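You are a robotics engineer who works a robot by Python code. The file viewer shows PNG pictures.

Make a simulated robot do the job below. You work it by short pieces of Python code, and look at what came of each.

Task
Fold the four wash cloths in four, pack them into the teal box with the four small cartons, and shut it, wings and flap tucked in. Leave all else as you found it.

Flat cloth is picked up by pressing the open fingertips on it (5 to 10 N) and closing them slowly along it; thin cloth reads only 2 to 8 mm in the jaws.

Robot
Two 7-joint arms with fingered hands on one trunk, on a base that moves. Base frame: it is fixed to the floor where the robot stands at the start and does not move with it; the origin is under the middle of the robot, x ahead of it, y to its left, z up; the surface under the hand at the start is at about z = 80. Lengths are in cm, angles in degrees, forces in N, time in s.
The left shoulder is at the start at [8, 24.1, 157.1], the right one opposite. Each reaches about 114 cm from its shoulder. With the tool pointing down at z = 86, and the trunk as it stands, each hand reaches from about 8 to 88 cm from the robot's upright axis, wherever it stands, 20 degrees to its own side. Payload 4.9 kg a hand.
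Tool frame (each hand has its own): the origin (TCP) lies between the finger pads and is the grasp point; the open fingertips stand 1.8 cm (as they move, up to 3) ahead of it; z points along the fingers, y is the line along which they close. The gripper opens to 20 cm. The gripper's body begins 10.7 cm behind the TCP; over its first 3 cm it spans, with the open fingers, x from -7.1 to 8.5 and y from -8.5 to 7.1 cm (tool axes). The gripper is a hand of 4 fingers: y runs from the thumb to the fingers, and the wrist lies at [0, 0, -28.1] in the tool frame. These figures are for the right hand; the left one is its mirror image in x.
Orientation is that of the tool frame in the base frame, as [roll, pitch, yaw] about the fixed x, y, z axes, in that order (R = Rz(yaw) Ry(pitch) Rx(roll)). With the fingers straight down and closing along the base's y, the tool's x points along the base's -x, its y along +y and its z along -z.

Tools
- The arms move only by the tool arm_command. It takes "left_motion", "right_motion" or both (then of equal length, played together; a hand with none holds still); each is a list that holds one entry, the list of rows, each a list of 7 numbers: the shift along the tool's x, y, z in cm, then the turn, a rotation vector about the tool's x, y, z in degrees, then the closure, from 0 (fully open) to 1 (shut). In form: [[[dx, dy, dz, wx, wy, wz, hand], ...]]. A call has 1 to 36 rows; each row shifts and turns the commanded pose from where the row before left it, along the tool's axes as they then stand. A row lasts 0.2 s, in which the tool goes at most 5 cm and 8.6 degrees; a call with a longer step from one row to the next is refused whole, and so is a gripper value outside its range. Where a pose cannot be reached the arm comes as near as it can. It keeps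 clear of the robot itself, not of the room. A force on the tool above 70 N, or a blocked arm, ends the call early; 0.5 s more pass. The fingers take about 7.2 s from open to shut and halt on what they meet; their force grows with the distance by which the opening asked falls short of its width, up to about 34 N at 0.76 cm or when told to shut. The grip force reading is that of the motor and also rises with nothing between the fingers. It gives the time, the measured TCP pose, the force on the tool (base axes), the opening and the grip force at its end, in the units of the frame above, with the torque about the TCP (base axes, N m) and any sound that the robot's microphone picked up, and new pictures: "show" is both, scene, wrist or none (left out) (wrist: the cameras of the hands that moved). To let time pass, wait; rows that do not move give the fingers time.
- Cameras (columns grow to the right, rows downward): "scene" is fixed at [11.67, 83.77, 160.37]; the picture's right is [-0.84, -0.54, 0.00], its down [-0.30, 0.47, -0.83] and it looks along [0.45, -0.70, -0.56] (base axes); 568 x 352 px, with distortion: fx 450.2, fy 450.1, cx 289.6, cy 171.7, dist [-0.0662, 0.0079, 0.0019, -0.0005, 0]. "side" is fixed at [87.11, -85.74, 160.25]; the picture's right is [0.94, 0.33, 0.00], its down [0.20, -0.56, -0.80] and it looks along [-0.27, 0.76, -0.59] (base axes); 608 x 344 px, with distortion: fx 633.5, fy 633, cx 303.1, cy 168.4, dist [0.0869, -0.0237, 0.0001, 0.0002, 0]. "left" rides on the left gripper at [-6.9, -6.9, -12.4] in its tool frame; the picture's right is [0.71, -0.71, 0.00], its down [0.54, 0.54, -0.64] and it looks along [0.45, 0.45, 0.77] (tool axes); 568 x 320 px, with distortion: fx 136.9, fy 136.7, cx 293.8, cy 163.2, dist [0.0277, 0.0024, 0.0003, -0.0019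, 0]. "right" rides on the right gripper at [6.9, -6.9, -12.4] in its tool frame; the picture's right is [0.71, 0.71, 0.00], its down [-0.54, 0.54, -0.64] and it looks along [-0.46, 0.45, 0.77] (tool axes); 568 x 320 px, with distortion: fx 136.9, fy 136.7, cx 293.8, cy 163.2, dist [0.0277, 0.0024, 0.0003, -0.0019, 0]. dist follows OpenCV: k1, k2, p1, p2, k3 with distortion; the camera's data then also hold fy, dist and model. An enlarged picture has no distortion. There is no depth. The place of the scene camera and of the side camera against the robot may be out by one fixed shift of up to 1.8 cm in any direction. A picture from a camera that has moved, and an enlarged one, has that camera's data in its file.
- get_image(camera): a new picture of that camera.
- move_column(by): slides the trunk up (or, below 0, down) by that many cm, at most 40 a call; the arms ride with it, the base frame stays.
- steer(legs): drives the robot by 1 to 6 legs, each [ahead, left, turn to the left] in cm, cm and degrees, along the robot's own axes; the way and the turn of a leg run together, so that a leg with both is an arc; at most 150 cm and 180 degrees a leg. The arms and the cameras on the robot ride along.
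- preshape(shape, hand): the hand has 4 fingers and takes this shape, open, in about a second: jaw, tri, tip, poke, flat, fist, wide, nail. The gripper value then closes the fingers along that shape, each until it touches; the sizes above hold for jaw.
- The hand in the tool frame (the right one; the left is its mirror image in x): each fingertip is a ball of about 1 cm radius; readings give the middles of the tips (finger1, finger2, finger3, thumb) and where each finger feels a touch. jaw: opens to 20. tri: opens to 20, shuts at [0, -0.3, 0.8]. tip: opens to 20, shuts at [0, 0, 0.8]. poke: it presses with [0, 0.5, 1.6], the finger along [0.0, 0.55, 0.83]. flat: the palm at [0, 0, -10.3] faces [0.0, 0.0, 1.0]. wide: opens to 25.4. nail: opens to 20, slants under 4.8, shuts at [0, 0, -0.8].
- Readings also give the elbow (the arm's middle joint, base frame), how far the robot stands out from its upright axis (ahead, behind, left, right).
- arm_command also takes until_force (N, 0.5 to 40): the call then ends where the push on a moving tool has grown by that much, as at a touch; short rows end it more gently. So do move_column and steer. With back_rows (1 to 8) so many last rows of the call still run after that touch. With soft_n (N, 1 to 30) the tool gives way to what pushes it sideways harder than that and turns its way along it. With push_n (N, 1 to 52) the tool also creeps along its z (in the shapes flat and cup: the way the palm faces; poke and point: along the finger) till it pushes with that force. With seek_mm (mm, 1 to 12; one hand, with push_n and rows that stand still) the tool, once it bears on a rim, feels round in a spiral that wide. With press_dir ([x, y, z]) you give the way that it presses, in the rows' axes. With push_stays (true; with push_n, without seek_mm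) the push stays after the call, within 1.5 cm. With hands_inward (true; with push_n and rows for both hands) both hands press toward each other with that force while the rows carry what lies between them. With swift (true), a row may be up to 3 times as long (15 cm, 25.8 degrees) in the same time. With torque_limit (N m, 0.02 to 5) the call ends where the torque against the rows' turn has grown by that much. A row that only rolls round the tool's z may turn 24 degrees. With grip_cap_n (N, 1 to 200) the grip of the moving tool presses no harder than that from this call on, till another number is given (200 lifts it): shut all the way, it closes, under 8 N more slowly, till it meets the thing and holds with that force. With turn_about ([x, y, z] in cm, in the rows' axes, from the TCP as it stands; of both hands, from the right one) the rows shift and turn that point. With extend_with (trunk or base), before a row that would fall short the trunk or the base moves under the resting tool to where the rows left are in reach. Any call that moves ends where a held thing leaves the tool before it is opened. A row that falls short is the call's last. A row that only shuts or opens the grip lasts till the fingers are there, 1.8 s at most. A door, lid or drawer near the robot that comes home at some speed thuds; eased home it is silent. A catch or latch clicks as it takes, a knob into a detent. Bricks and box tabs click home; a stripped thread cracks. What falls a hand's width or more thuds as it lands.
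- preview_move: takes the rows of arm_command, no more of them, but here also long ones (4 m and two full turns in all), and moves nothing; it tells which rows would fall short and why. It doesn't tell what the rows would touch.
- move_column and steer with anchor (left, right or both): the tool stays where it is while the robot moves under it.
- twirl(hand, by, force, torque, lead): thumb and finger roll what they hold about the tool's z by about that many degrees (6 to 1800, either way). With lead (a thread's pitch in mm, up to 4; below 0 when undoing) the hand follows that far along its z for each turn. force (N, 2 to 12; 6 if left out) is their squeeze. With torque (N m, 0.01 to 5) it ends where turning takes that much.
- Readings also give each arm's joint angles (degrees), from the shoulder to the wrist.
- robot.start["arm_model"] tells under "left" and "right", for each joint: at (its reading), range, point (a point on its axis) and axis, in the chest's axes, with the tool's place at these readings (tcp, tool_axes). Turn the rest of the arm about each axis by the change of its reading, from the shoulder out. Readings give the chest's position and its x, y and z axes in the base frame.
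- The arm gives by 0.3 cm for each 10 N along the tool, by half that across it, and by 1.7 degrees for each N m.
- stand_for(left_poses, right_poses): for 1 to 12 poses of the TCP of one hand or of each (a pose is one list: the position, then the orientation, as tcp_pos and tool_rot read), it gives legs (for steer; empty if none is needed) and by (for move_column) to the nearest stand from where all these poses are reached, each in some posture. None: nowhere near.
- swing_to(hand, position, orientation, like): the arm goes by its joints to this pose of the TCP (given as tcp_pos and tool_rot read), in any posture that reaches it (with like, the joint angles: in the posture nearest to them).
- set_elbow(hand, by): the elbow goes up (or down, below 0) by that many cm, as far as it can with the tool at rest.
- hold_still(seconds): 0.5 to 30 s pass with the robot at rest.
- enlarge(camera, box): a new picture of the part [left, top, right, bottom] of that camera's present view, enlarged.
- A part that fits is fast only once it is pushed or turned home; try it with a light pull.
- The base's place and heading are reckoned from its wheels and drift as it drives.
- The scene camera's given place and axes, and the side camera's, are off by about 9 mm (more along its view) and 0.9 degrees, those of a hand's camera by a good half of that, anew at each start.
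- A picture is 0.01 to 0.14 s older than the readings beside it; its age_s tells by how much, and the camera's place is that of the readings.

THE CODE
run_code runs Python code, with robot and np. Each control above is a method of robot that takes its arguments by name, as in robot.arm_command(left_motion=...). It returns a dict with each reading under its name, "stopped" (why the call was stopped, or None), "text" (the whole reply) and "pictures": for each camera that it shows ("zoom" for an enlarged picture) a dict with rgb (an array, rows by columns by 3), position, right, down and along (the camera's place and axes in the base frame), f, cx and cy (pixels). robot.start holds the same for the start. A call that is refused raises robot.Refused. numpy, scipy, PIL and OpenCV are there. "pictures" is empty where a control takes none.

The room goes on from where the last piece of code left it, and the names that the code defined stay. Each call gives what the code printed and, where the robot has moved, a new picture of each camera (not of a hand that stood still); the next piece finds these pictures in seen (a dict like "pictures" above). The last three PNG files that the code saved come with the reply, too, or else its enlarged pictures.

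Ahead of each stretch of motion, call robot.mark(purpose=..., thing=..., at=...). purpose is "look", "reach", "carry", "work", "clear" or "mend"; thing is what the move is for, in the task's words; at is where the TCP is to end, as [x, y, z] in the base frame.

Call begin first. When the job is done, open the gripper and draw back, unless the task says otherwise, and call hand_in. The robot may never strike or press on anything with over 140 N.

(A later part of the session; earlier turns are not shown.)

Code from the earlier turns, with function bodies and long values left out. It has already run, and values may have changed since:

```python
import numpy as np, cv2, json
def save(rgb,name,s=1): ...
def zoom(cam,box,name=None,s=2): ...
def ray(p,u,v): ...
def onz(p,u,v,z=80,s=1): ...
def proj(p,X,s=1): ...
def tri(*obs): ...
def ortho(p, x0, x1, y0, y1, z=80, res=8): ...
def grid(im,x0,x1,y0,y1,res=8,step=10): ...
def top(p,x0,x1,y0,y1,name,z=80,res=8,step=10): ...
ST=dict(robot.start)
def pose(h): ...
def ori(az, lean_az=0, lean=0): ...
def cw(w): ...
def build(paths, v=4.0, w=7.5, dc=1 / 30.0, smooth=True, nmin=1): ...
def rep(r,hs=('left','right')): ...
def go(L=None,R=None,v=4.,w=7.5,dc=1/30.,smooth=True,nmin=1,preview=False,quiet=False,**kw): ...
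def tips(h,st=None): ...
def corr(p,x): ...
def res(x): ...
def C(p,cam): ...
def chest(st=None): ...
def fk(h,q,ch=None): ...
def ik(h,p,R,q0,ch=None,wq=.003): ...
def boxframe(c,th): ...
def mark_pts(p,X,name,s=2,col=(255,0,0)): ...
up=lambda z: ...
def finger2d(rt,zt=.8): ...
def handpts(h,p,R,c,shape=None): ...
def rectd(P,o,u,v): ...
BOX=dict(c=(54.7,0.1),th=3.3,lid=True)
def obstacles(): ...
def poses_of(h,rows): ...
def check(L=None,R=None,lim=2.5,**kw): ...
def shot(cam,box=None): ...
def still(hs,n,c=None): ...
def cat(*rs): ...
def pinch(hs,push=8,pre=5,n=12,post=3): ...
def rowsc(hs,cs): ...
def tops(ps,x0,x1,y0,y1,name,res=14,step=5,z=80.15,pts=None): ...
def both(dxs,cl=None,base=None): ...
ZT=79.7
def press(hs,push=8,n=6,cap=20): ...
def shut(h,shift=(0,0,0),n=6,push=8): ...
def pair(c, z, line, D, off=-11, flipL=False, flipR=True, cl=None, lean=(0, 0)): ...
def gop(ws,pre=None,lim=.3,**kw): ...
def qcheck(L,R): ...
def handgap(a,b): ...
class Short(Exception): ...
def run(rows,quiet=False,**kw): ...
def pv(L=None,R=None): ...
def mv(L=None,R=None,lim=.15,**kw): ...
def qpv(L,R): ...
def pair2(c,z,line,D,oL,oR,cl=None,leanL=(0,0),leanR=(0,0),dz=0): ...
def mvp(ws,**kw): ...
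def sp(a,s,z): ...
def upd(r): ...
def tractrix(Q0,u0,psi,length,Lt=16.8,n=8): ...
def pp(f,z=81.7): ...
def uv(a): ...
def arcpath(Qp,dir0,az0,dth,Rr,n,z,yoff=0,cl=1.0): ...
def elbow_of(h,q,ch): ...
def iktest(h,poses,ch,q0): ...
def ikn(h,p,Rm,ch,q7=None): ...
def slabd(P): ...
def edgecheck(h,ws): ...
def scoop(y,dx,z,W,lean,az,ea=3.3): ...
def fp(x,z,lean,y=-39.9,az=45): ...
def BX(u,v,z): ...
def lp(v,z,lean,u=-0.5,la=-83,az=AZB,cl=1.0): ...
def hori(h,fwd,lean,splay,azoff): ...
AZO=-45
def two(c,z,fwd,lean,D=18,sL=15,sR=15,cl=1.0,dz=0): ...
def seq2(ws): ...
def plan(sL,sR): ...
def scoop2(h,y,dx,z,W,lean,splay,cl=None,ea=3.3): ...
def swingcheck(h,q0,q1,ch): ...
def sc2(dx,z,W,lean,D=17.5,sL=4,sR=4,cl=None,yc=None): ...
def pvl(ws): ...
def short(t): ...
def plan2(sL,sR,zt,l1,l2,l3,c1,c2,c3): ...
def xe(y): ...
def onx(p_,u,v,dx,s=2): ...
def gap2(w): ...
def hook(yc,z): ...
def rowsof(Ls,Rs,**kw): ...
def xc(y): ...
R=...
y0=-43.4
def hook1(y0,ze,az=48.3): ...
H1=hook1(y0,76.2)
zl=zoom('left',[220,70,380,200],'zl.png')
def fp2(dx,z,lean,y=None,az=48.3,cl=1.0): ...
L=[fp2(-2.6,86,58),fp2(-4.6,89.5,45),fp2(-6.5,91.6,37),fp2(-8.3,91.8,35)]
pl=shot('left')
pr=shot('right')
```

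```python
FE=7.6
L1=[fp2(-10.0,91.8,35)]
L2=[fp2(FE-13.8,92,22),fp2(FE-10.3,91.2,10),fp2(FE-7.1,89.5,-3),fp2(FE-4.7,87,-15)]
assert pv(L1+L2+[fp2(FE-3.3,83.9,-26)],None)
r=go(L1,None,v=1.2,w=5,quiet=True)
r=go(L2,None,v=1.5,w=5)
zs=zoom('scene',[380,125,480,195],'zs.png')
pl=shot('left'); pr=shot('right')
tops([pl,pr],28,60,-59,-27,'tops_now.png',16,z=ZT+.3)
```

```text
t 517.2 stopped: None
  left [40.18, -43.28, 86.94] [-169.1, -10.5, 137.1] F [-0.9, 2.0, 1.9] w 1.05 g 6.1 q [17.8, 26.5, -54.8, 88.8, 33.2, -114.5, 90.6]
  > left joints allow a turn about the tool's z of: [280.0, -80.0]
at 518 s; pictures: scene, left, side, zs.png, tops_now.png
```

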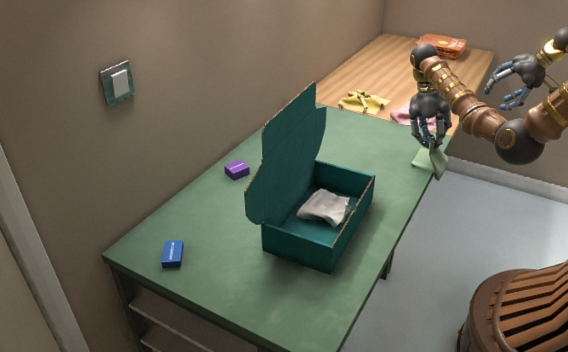

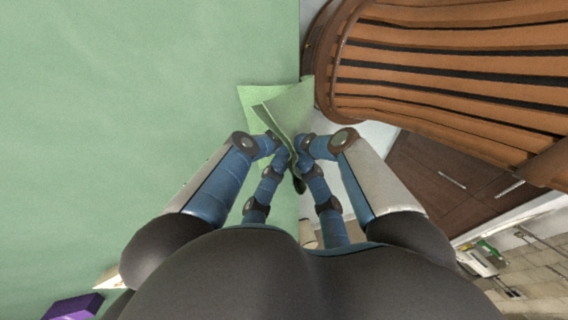

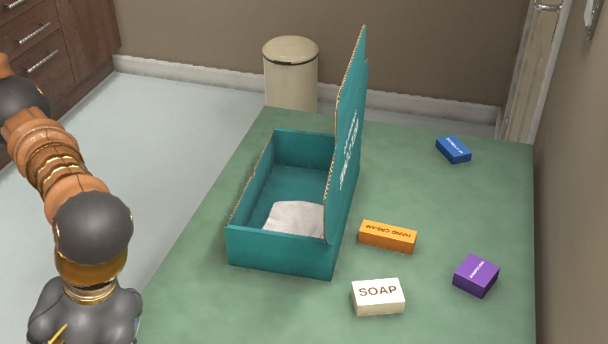

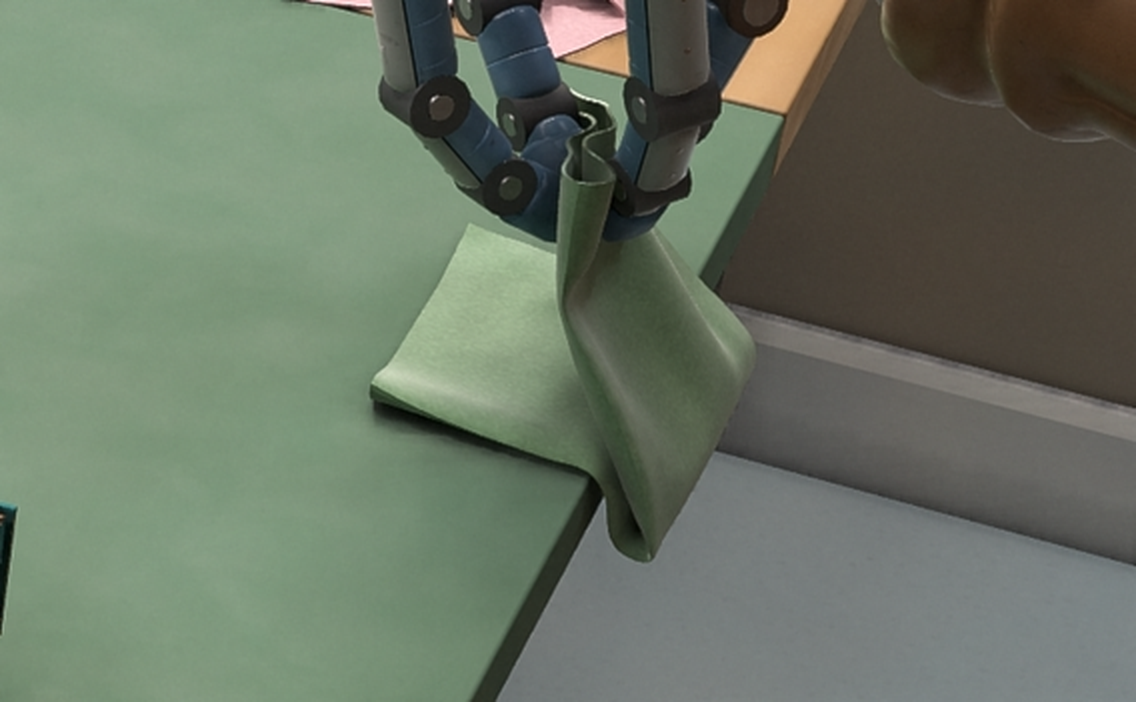

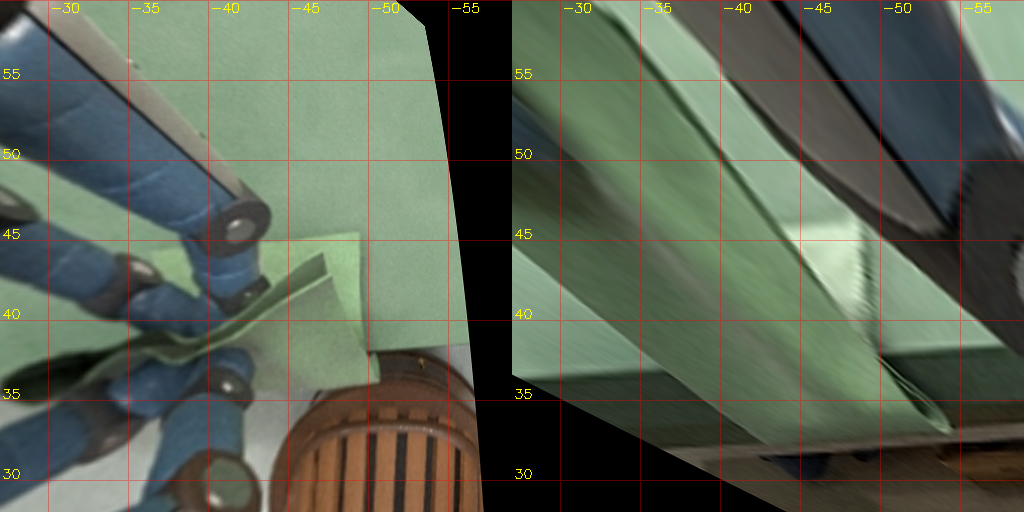

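```python
r=go([fp2(4.9,83.9,-26)],None,v=1.0,w=4,quiet=True)
r=run(rowsc(['left'],[cw(5)]),quiet=True)
robot.mark(purpose='clear',thing='green wash cloth',at=[46,y0,89])
L=[fp2(7.4,84.0,-22,cl=cw(5)),fp2(9,85.5,-12,cl=cw(5)),fp2(8.5,89,2,cl=cw(6))]
mv(L,None,v=1.4,w=6)
zs=zoom('scene',[380,125,480,195],'zs.png')
pl=shot('left'); pr=shot('right')
tops([pl,pr],28,60,-59,-27,'tops_now.png',16,z=ZT+.5)
```

```text
near (of 9 ): {('left', 'table'): (1.2, 0)}
t 522.9 stopped: None
  left [45.69, -42.93, 89.05] [178.7, 1.3, 138.0] F [1.7, 1.2, 0.0] w 5.95 g 0.2 q [21.6, 25.8, -58.9, 96.1, 21.7, -107.2, 89.4]
  > left joints allow a turn about the tool's z of: [300.0, -90.0]
at 523 s; pictures: scene, left, side, zs.png, tops_now.png
```

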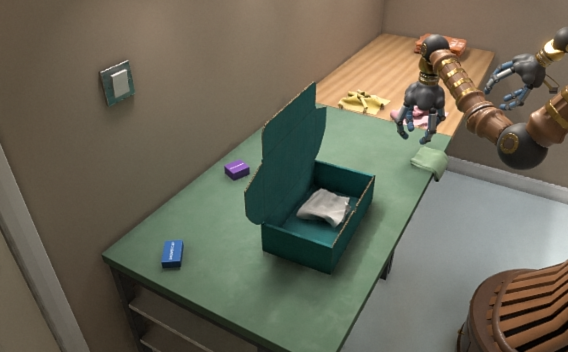

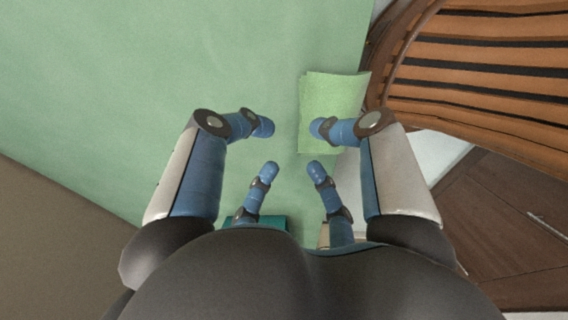

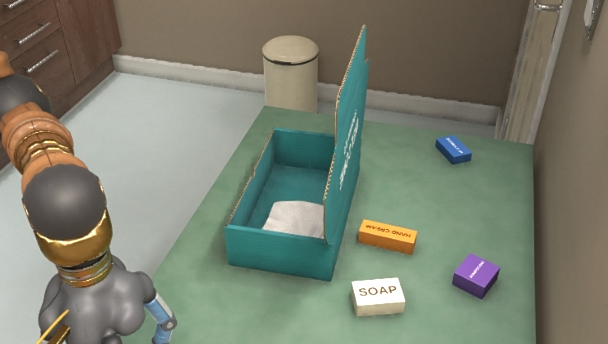

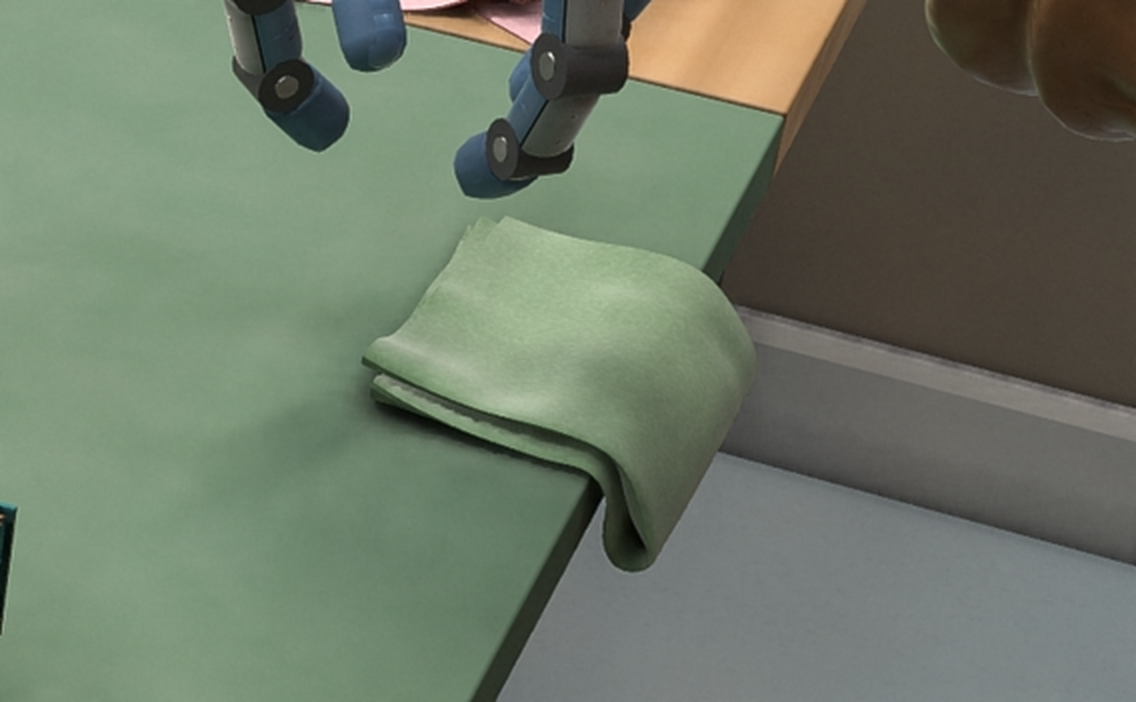

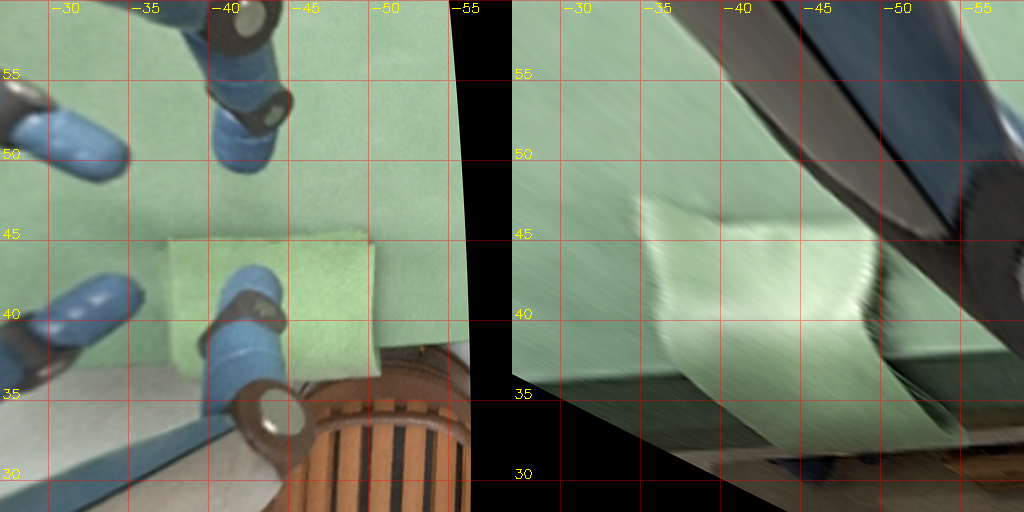

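```python
y0=-43.8
L=[(np.array([38,y0,91]),ori(47,3,24),cw(8)),(np.array([30.5,y0,86]),ori(48,3,54),cw(9.5)),scoop(y0,-5.5,75.2,9.6,78,48.3)]
print([e[0] for e in edgecheck('left',L)]); assert pv(L,None)
robot.mark(purpose='reach',thing='green wash cloth',at=[36,y0,83])
r=go(L,None,v=3.2,w=8)
zl=zoom('left',[190,40,410,200],'zl.png')
zs=zoom('scene',[400,140,470,190],'zs.png')
```

```text
[8.0, 7.7, 3.9]
t 528.4 stopped: None
  left [31.78, -44.11, 79.36] [106.1, 43.7, 104.6] F [5.1, 1.1, -0.1] w 9.42 g 0.0 q [-20.2, -22.4, -23.8, 88.6, -103.8, -47.5, 154.1]
  > left joints allow a turn about the tool's z of: [140.0, -20.0]
at 528 s; pictures: scene, left, side, zl.png, zs.png
```

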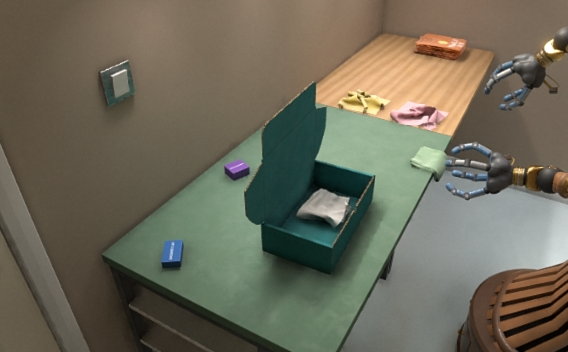

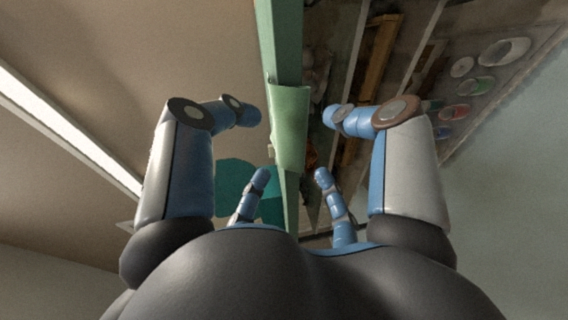

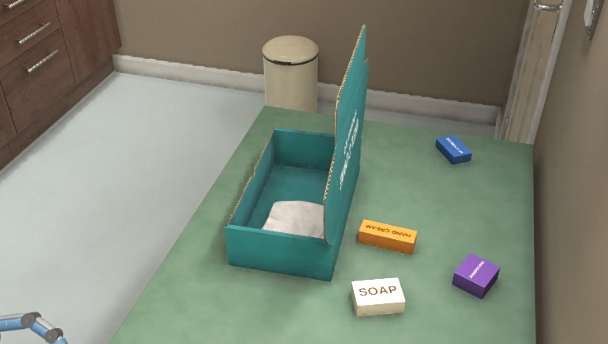

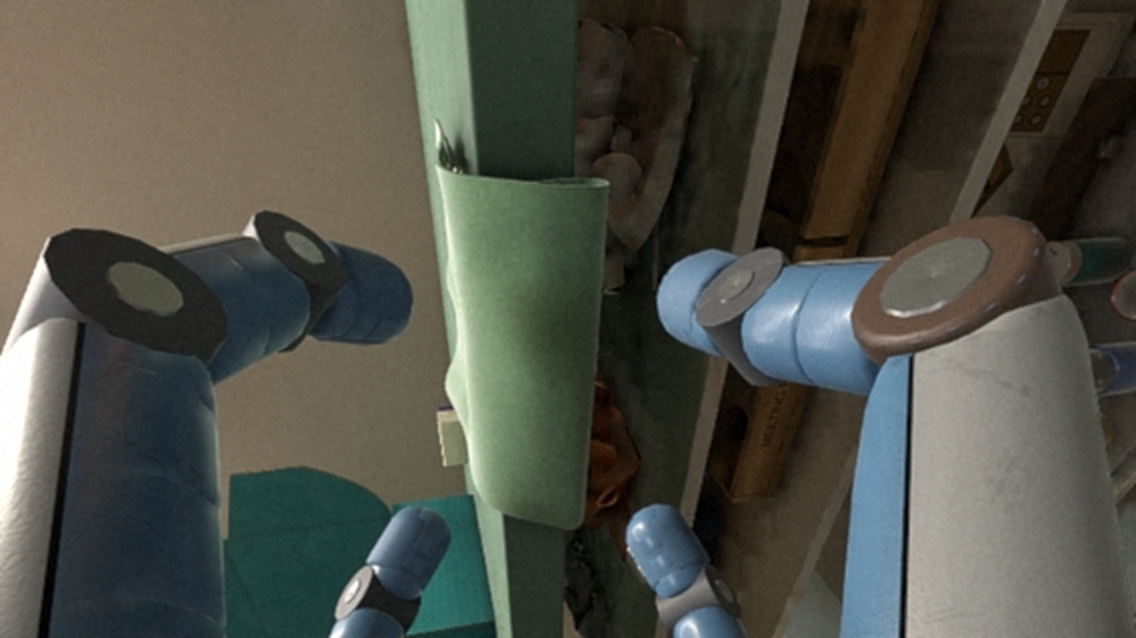

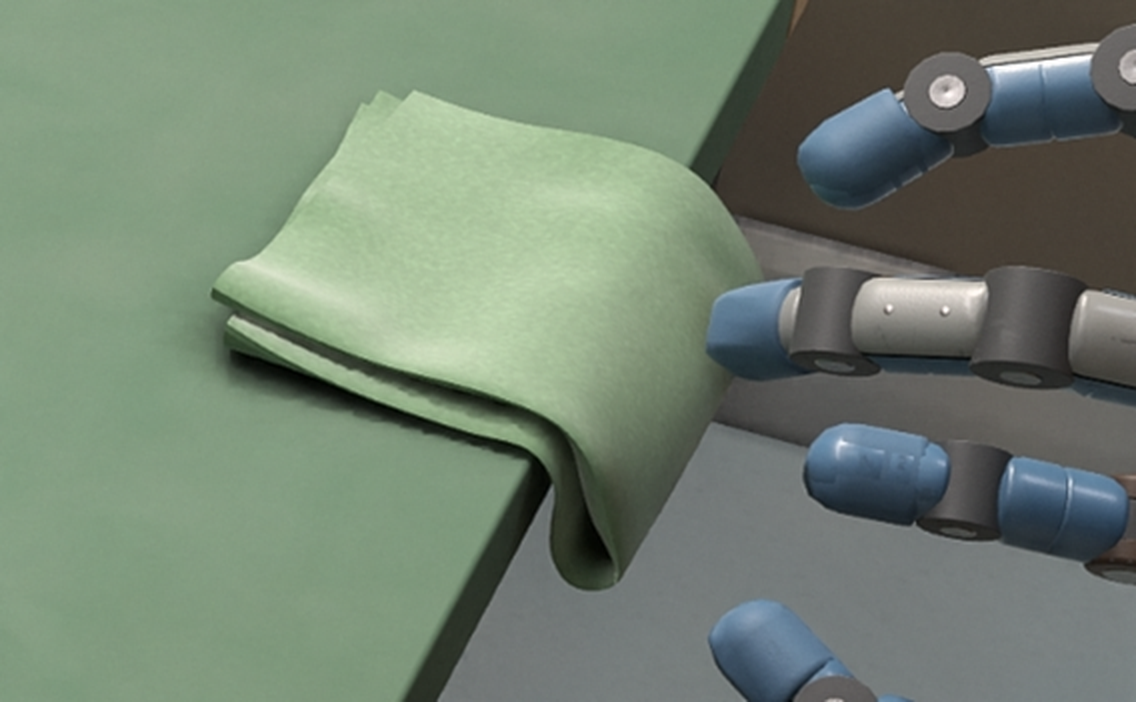

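```python
def hookp(y0,az=48.3,ze=76.7):
    return [scoop(y0,-2,ze-1.6,9.8,80,az),scoop(y0,0.8,ze-1.5,9.8,80,az),scoop(y0,0.8,75.7,9.4,80,az),scoop(y0,-0.5,75.85,9,80,az),scoop(y0,-1.35,76.6,8.5,80,az),scoop(y0,-1.35,78.2,7.4,78,az),scoop(y0,-1.3,80,5.8,75,az),scoop(y0,-1.1,81.2,4.2,70,az)]
H1=hookp(y0)
print([e[0] for e in edgecheck('left',H1)]); assert pv(H1,None)
r=go(H1[:3],None,v=1.5,w=5,quiet=True)
r=go(H1[3:]+[(H1[-1][0],H1[-1][1],1.0)],None,v=0.9,w=4,grip_cap_n=14)
r=run(rowsc(['left'],[1.0]*8))
print(ST['left_fingertips'])
zl=zoom('left',[220,70,380,200],'zl.png')
zs=zoom('scene',[400,140,470,190],'zs.png')
```

```text
[1.6, 0.6, 0.1, 0.0, 0.3, 0.3, 0.2, 0.6]
t 533.9 stopped: None
  left [36.14, -43.9, 83.5] [116.7, 41.8, 111.9] F [4.9, 1.2, -3.0] w 2.82 g 13.8 q [-13.4, -22.7, -24.6, 100.5, -81.2, -40.3, 127.9]
  > left joints allow a turn about the tool's z of: [300.0, -40.0]
t 535.7 stopped: None
  left [36.14, -43.89, 83.5] [116.7, 41.8, 111.9] F [4.9, 1.2, -3.0] w 2.31 g 14.1 q [-13.4, -22.7, -24.6, 100.5, -81.2, -40.3, 127.9]
  > left joints allow a turn about the tool's z of: [300.0, -40.0]
[[-1.04, 0.11, 0.35], [-0.27, 1.16, 0.33], [1.32, -0.21, 0.34], [-0.04, -1.52, 0.54]]
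at 536 s; pictures: scene, left, side, zl.png, zs.png
```

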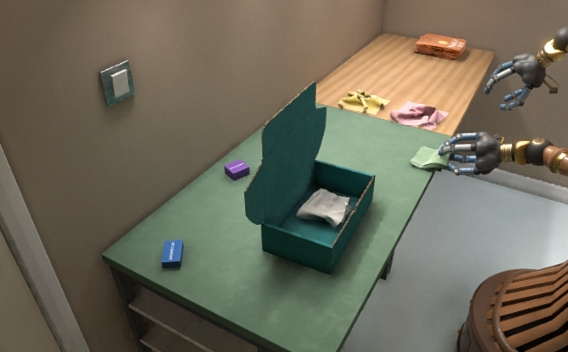

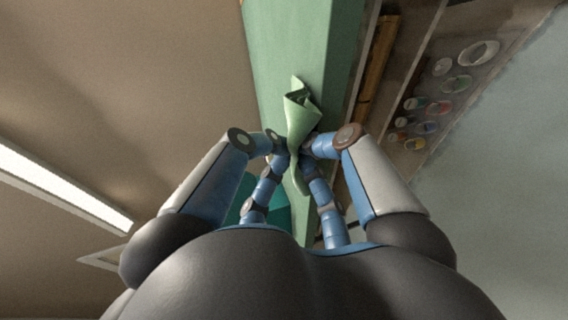

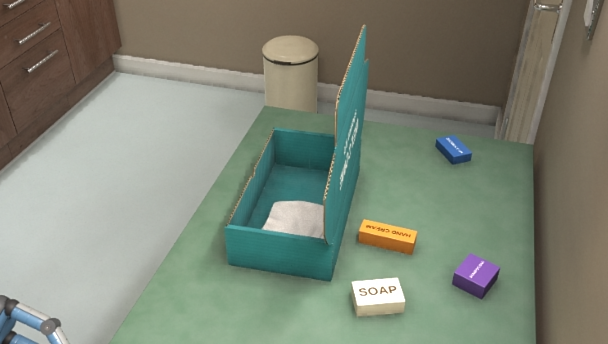

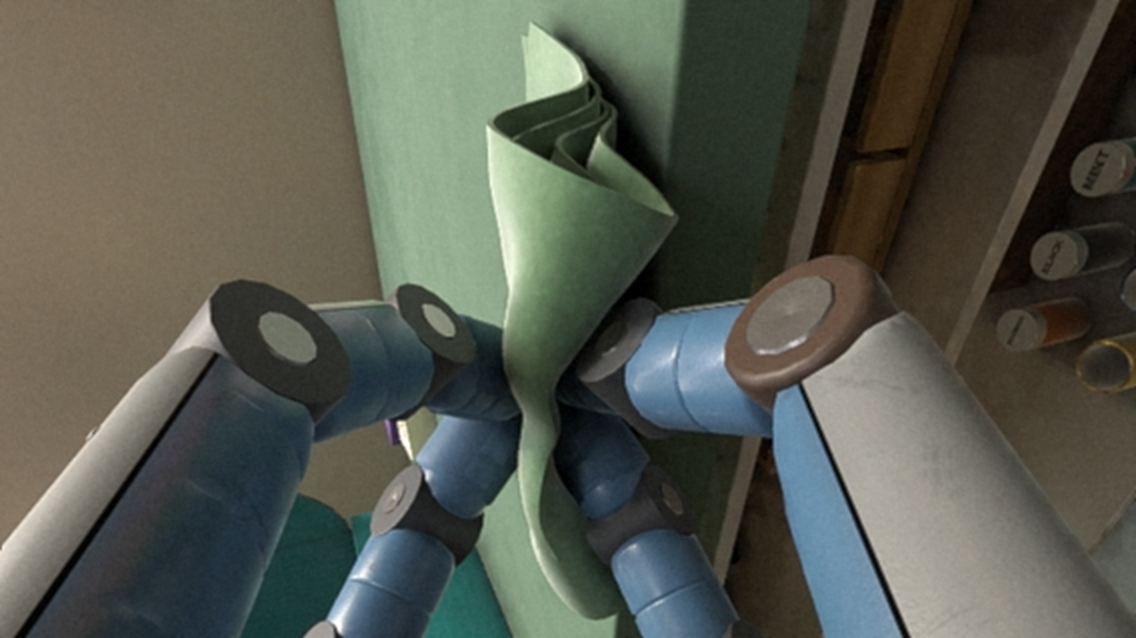

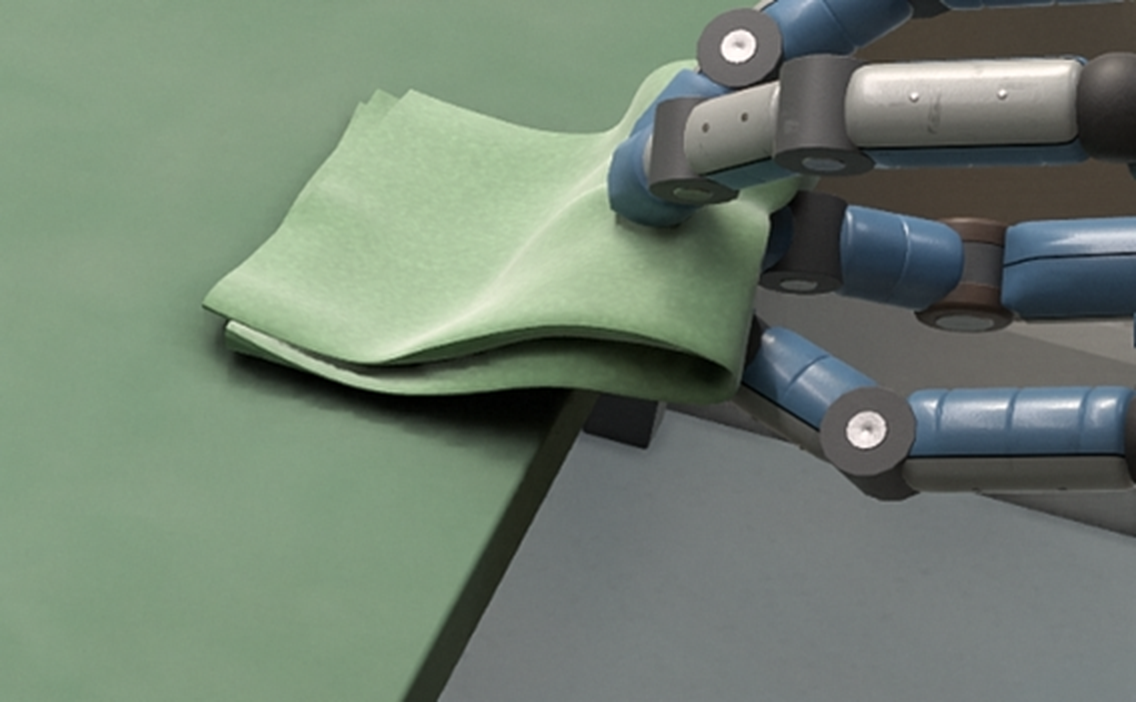

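```python
robot.mark(purpose='carry',thing='green wash cloth',at=list(BX(-0.5,4,84)))
L=[(np.array([36.5,y0,88]),ori(48,3,50),1.0),(np.array([39,-42,94]),ori(44,3,30),1.0),(np.array([44,-30,101]),ori(15,3,18),1.0),(BX(-4,-12,102),ori(-15,7,10),1.0),(BX(-1.5,4,102),ori(-32,7,3),1.0),lp(11.8,100.5,0,u=-0.8,la=97)]
layL=[lp(11.9,92,0,la=97),lp(12.1,90.2,3,la=97),lp(10.6,89,10,la=97),lp(7.4,86.3,22,la=97),lp(4.0,84.0,32,la=97)]
print(check(L+layL,None)); print(pv(L+layL,None))
assert pv(L,None)
r=go(L,None,v=3.2,w=7)
zl=zoom('left',[150,20,450,200],'zl.png')
zs=zoom('scene',[250,110,400,240],'zs.png')
```

```text
near (of 55 ): {('left', 'front'): (1.7, 51), ('left', 'bL'): (0.8, 47), ('left', 'wings'): (2.2, 46), ('left', 'table'): (-0.7, 0)}
-0.7
True
t 543.8 stopped: None
  left [52.17, 14.78, 100.28] [-179.8, 0.1, 51.9] F [0.2, 1.6, 0.8] w 2.11 g 14.3 q [60.0, 48.1, -51.4, 77.2, 37.6, -107.8, -45.5]
  > left joints allow a turn about the tool's z of: [140.0, -270.0]
at 545 s; pictures: scene, left, side, zl.png, zs.png
```

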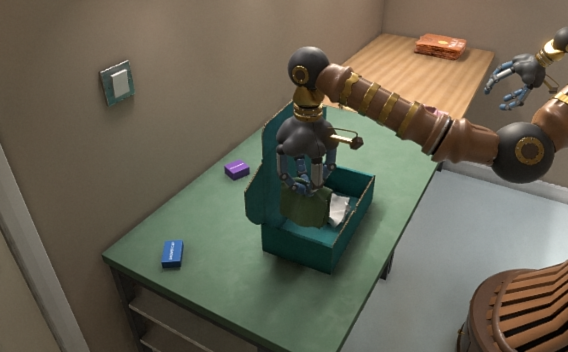

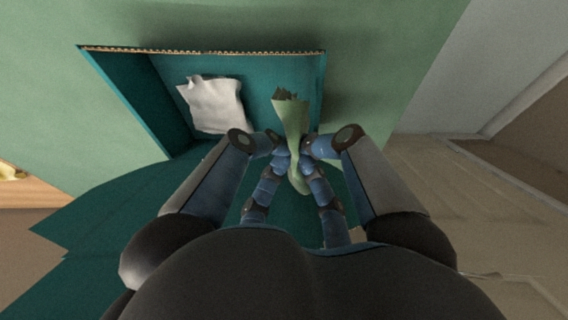

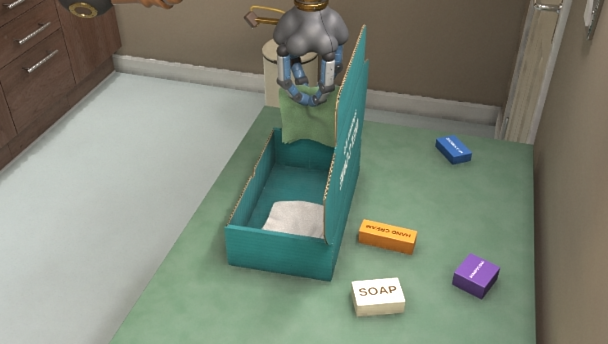

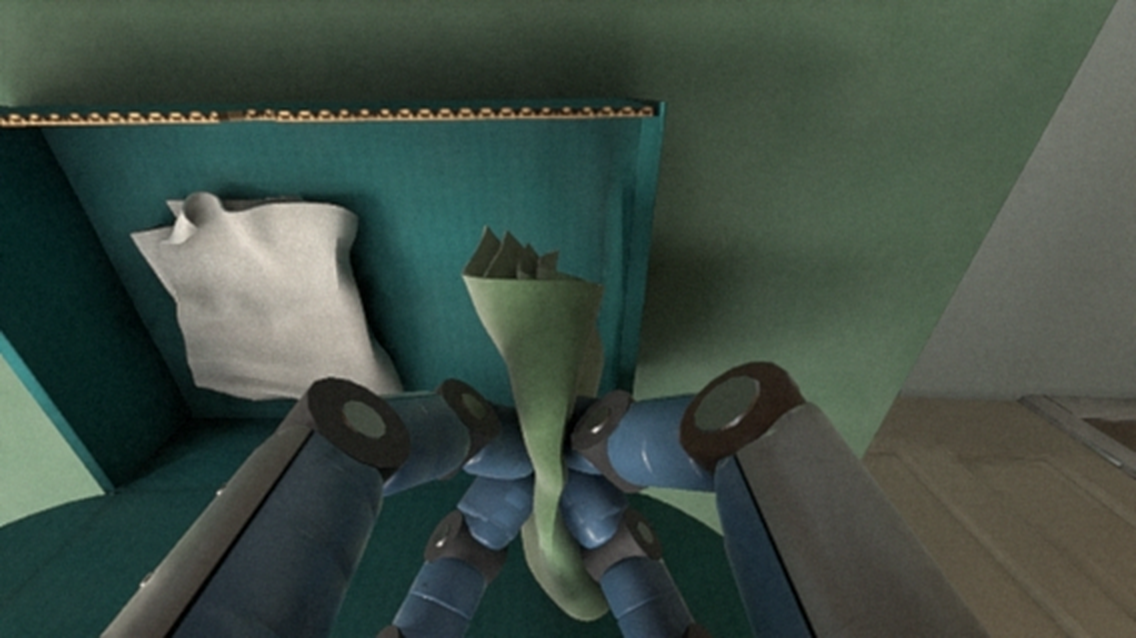

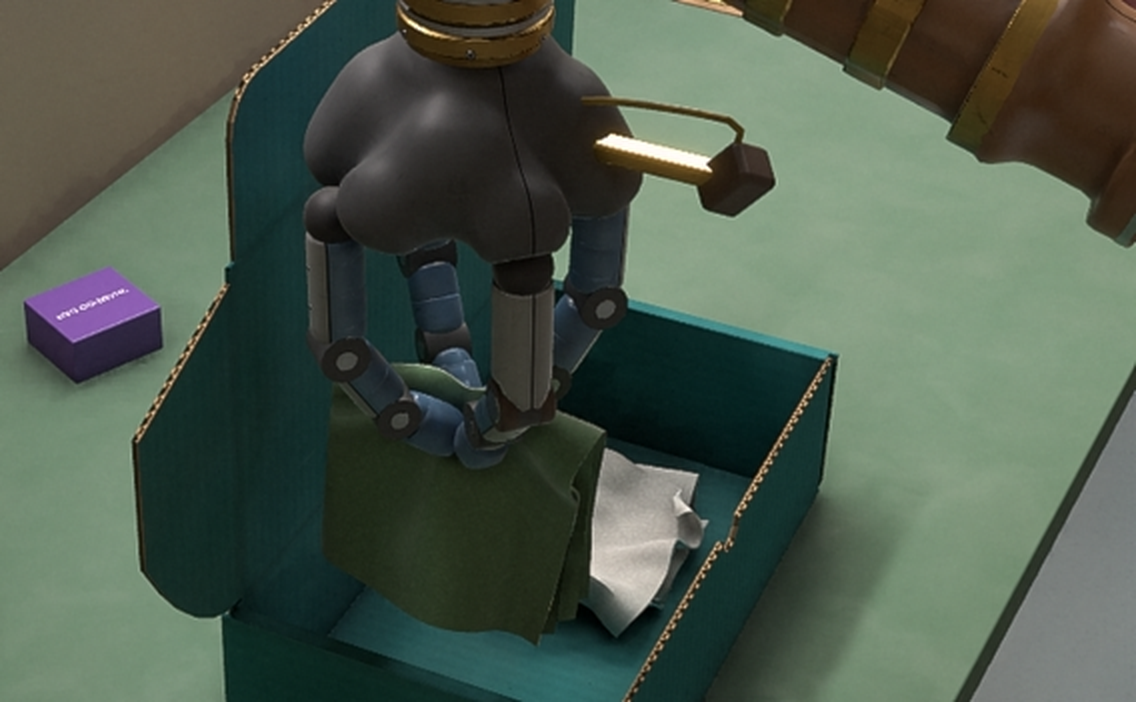

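```python
def inbox(p): d=np.array(p[:2])-BOX['c']; return np.round([d@uv(BOX['th']),d@uv(BOX['th']+90)],1)
print('FL',inbox(onz(zl,665,102,88.8,2)),'left inner',inbox(onz(zl,622,380,88.8,2)),'BR inner',inbox(onz(zl,112,490,88.8,2)),'white fold',inbox(onz(zl,355,215,81.5,2)),inbox(onz(zl,400,388,81.5,2)))
layL=[lp(11.7,92,0,la=97,u=-0.7),lp(11.9,90.3,3,la=97,u=-0.7),lp(10.5,89,10,la=97,u=-0.7),lp(7.4,86.3,22,la=97,u=-0.7),lp(4.0,84.0,32,la=97,u=-0.7)]
mv(layL[:1],None,v=2.5)
mv(layL[1:],None,v=1.2,w=4)
zl=zoom('left',[170,20,430,200],'zl.png')
zs=zoom('scene',[260,140,390,240],'zs.png')
```

```text
FL [-10.   16.3] left inner [ 1.2 15.8] BR inner [  8.4 -14.7] white fold [-5.1  1.3] [5.3 1.9]
near (of 6 ): {('left', 'bL'): (2.3, 5), ('left', 'wings'): (2.3, 0)}
t 546.3 stopped: None
  left [52.11, 14.69, 92.06] [-179.8, 0.1, 51.9] F [1.7, 0.8, -1.2] w 2.07 g 14.3 q [59.3, 44.4, -52.7, 70.9, 34.3, -99.6, -48.3]
  > left joints allow a turn about the tool's z of: [140.0, -240.0]
near (of 10 ): {('left', 'front'): (1.5, 6), ('left', 'bL'): (0.9, 1), ('left', 'wings'): (2.4, 0), ('left', 'table'): (1.9, 9)}
t 549.5 stopped: None
  left [53.11, 7.04, 84.03] [-156.7, -22.0, 47.5] F [1.0, 2.2, 1.3] w 2.07 g 13.9 q [50.1, 38.9, -69.1, 71.1, 5.7, -97.2, -27.6]
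  > left joints allow a turn about the tool's z of: [180.0, -220.0]
at 550 s; pictures: scene, left, side, zl.png, zs.png
```

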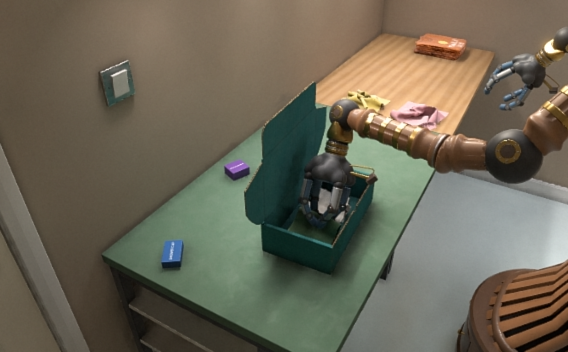

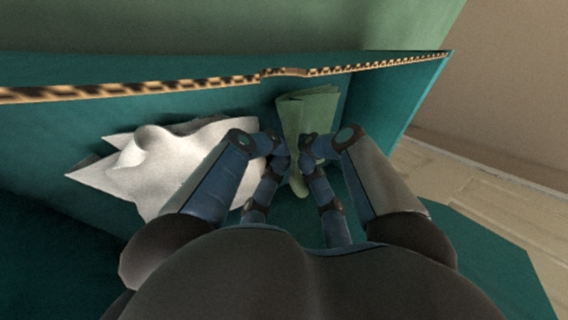

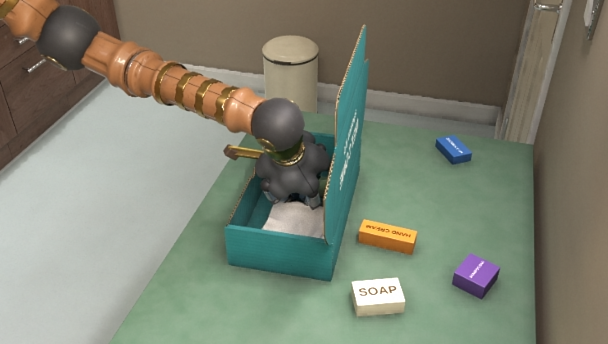

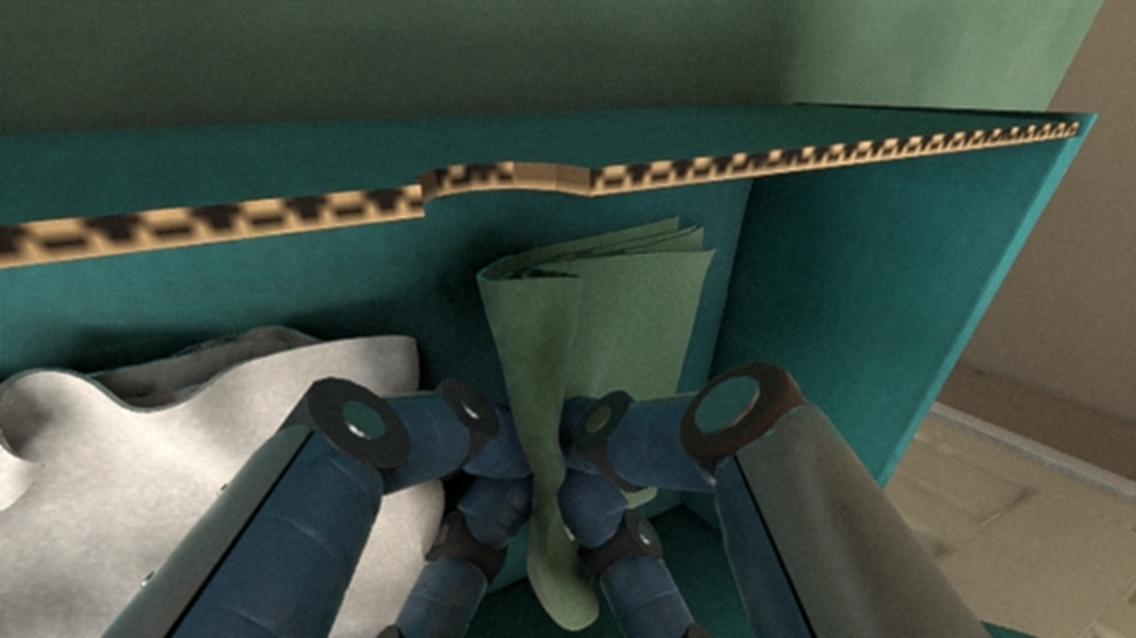

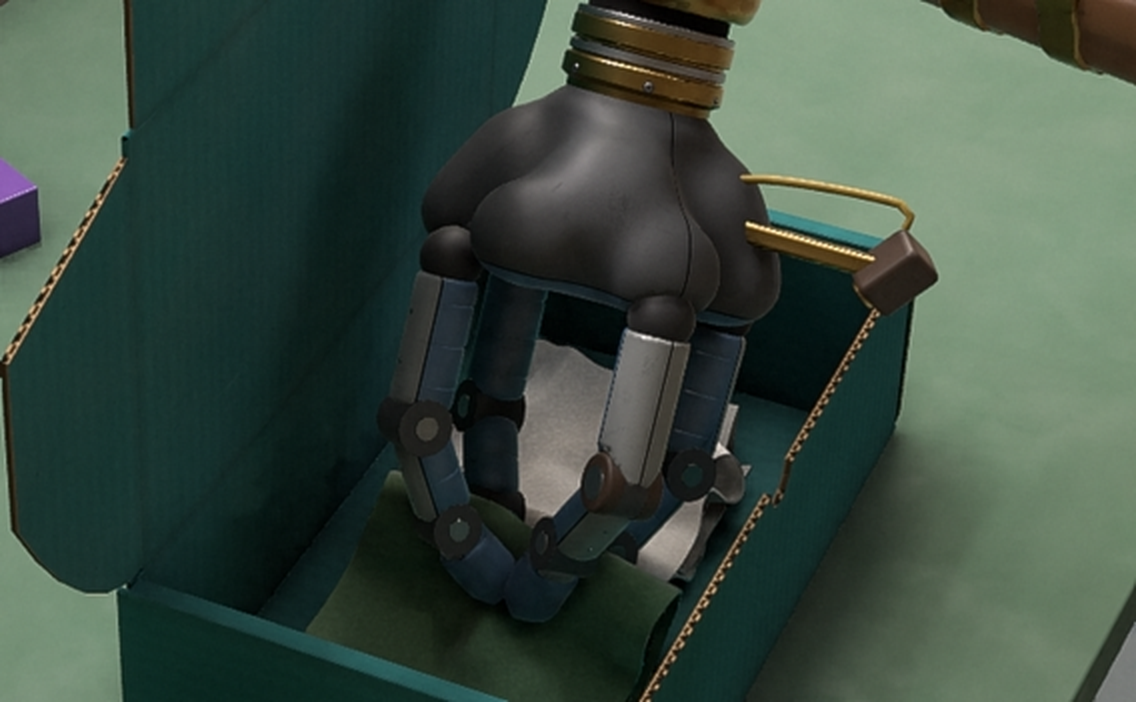

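```python
robot.mark(purpose='clear',thing='green wash cloth',at=list(BX(-2,0,98)))
c=cw(4.5); k=dict(la=97,u=-0.7,cl=c)
r=go([lp(4.0,84.6,32,**k)],None,v=1.0,quiet=True)
L=[lp(1.6,85.4,28,**k),lp(0.5,88,18,**k),lp(0,94,5,la=97,u=-1.2,cl=c),lp(-1,98,0,la=97,u=-2,cl=c)]
mv(L,None,v=2,w=6)
pl=shot('left')
zs=zoom('scene',[275,150,385,240],'zs.png')
zl=zoom('left',[150,20,450,190],'zl.png')
zc=zoom('scene',[325,80,455,140],'zc.png')
```

```text
near (of 11 ): {('left', 'front'): (1.0, 0), ('left', 'back'): (2.4, 0), ('left', 'lid'): (2.4, 0), ('left', 'wings'): (1.9, 0), ('left', 'table'): (2.0, 0)}
t 554.0 stopped: None
  left [52.38, 2.0, 98.05] [-179.8, -0.1, 52.0] F [-0.2, 2.7, -1.1] w 4.45 g 0.0 q [54.8, 40.0, -52.1, 88.0, 32.8, -111.5, -35.4]
  > left joints allow a turn about the tool's z of: [160.0, -210.0]
at 554 s; pictures: scene, left, side, zs.png, zl.png, zc.png
```

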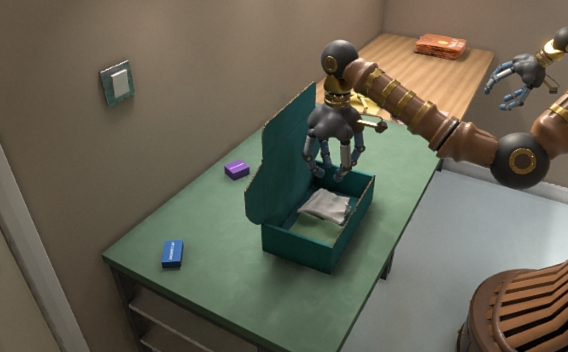

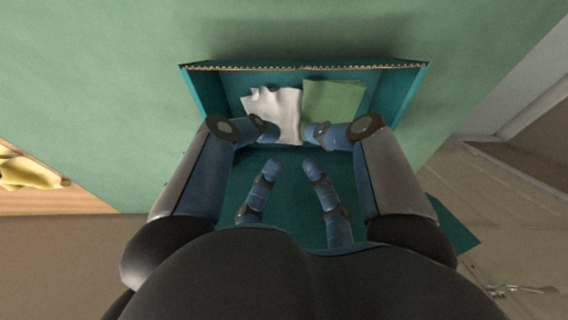

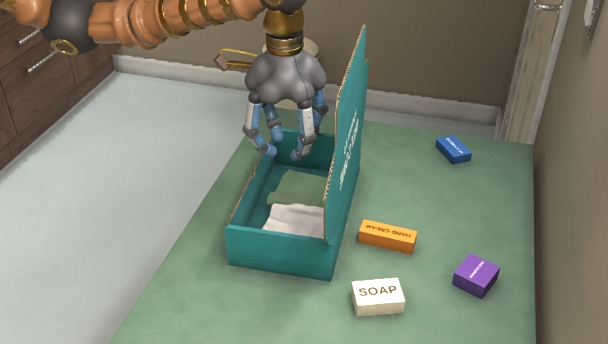

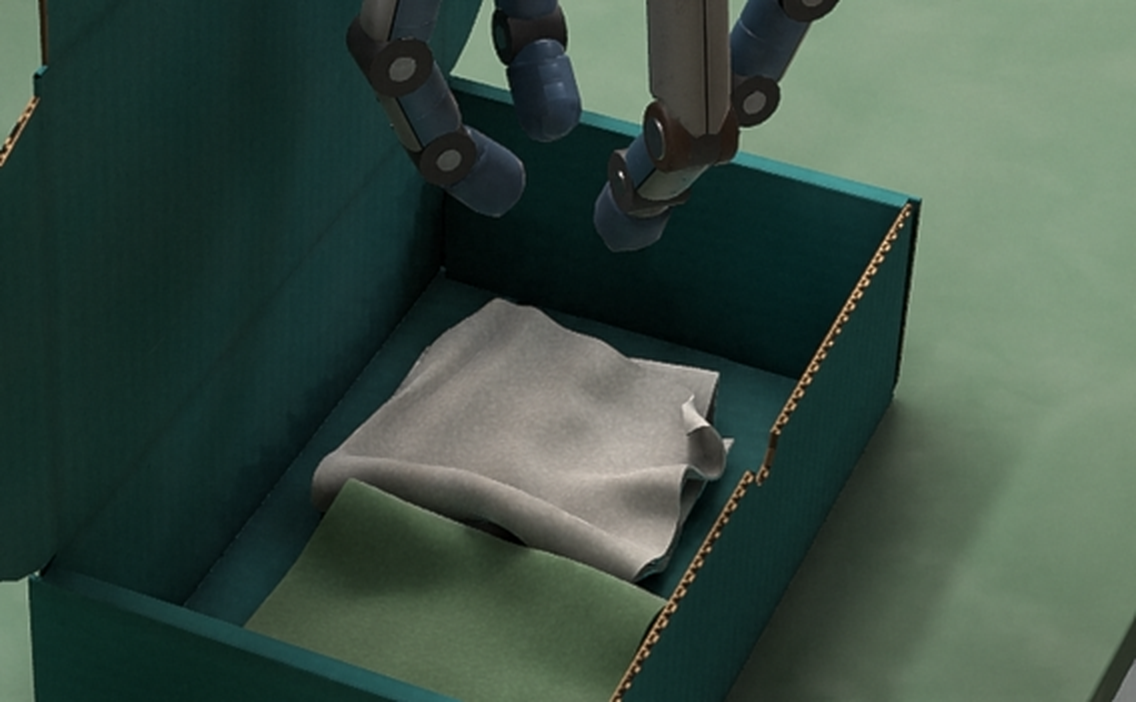

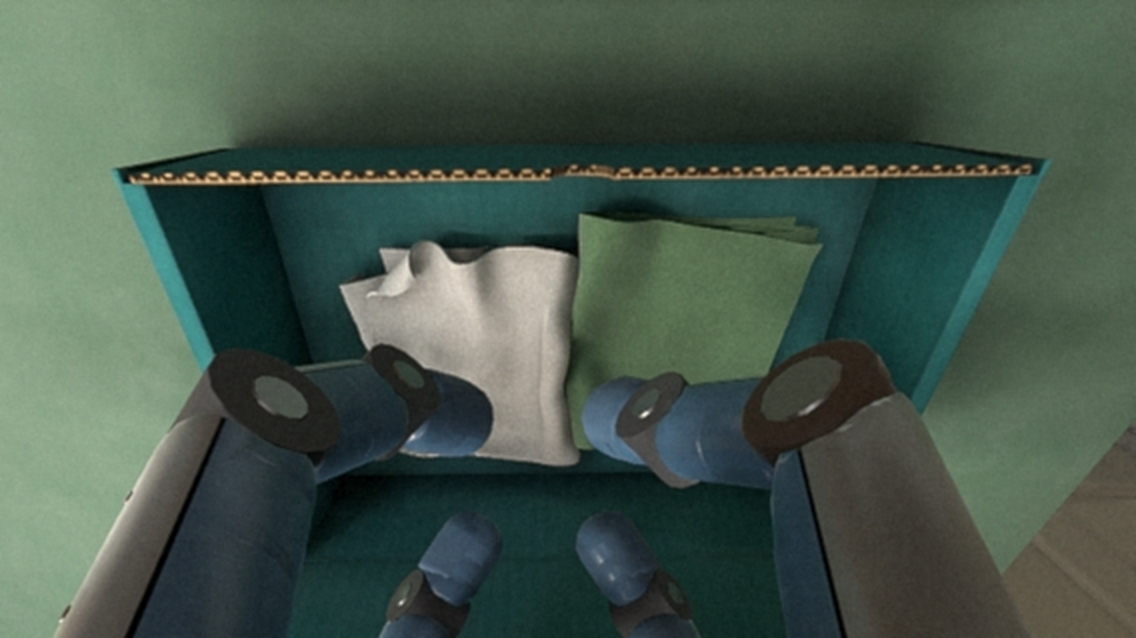

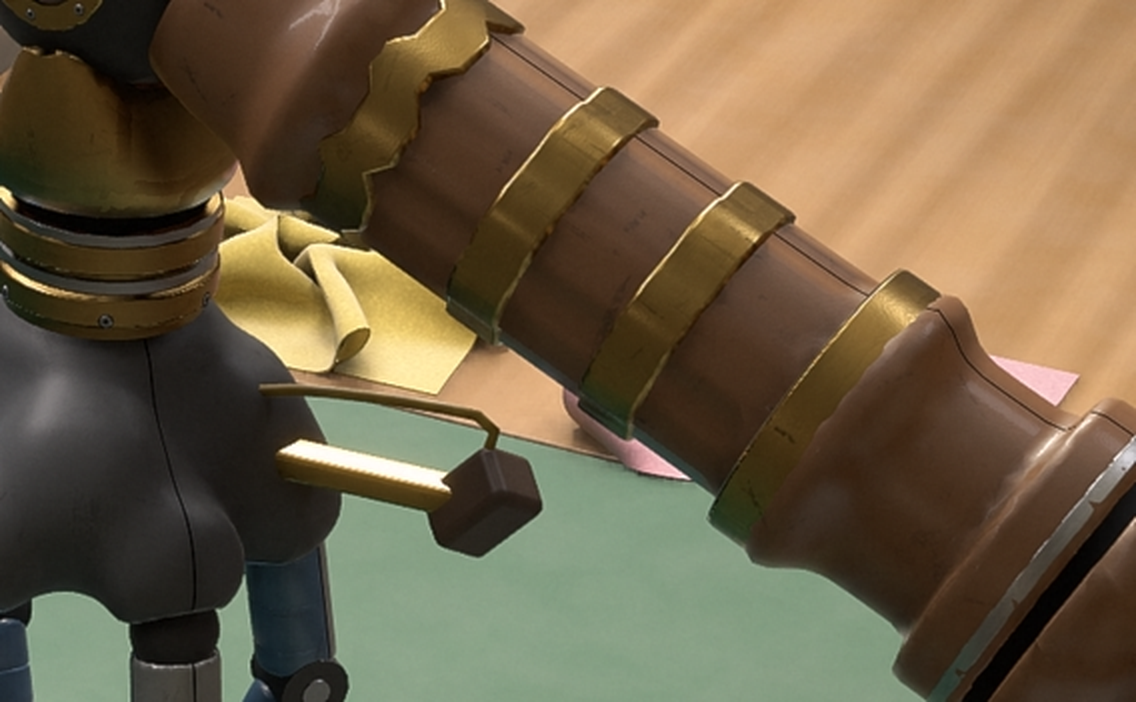

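```python
robot.mark(purpose='reach',thing='pink wash cloth',at=[47,-60,92])
L=[(np.array([48,-15,99]),ori(-40,3,8),cw(3)),(np.array([46,-38,98]),ori(-42,3,10),cw(3)),(np.array([47,-55,95]),hori('left',3.3,8,5,AZO),cw(3))]
R=[(np.array([34,-81,95]),hori('right',3,28,0,AZO),cw(7)),(np.array([42,-82,96]),hori('right',3,16,3,AZO),cw(5)),(np.array([48,-82,95]),hori('right',3.3,8,5,AZO),cw(3))]
mv(L,R,v=4)
pl=shot('left'); pr=shot('right')
tops([pl,pr],38,72,-88,-54,'tops_now.png',18,z=ZT+.2)
zs=zoom('scene',[380,90,460,140],'zs.png')
zr=zoom('right',[230,40,480,180],'zr.png')
```

```text
near (of 30 ): {}
t 558.3 stopped: None
  left [47.15, -55.04, 95.15] [170.8, -2.3, 48.2] F [1.2, 1.7, 0.1] w 2.99 g 0.0 q [8.7, 32.8, -57.3, 96.2, 24.9, -103.8, 12.2]
  right [48.01, -82.02, 95.1] [170.7, 2.4, 138.6] F [-0.7, 0.6, -1.1] w 2.96 g 0.0 q [-105.9, -51.4, 88.5, 106.6, 52.8, -89.4, -18.4]
  > left joints allow a turn about the tool's z of: [220.0, -180.0]
  > right joints allow a turn about the tool's z of: [190.0, -150.0]
at 558 s; pictures: scene, right, left, side, tops_now.png, zs.png, zr.png
```

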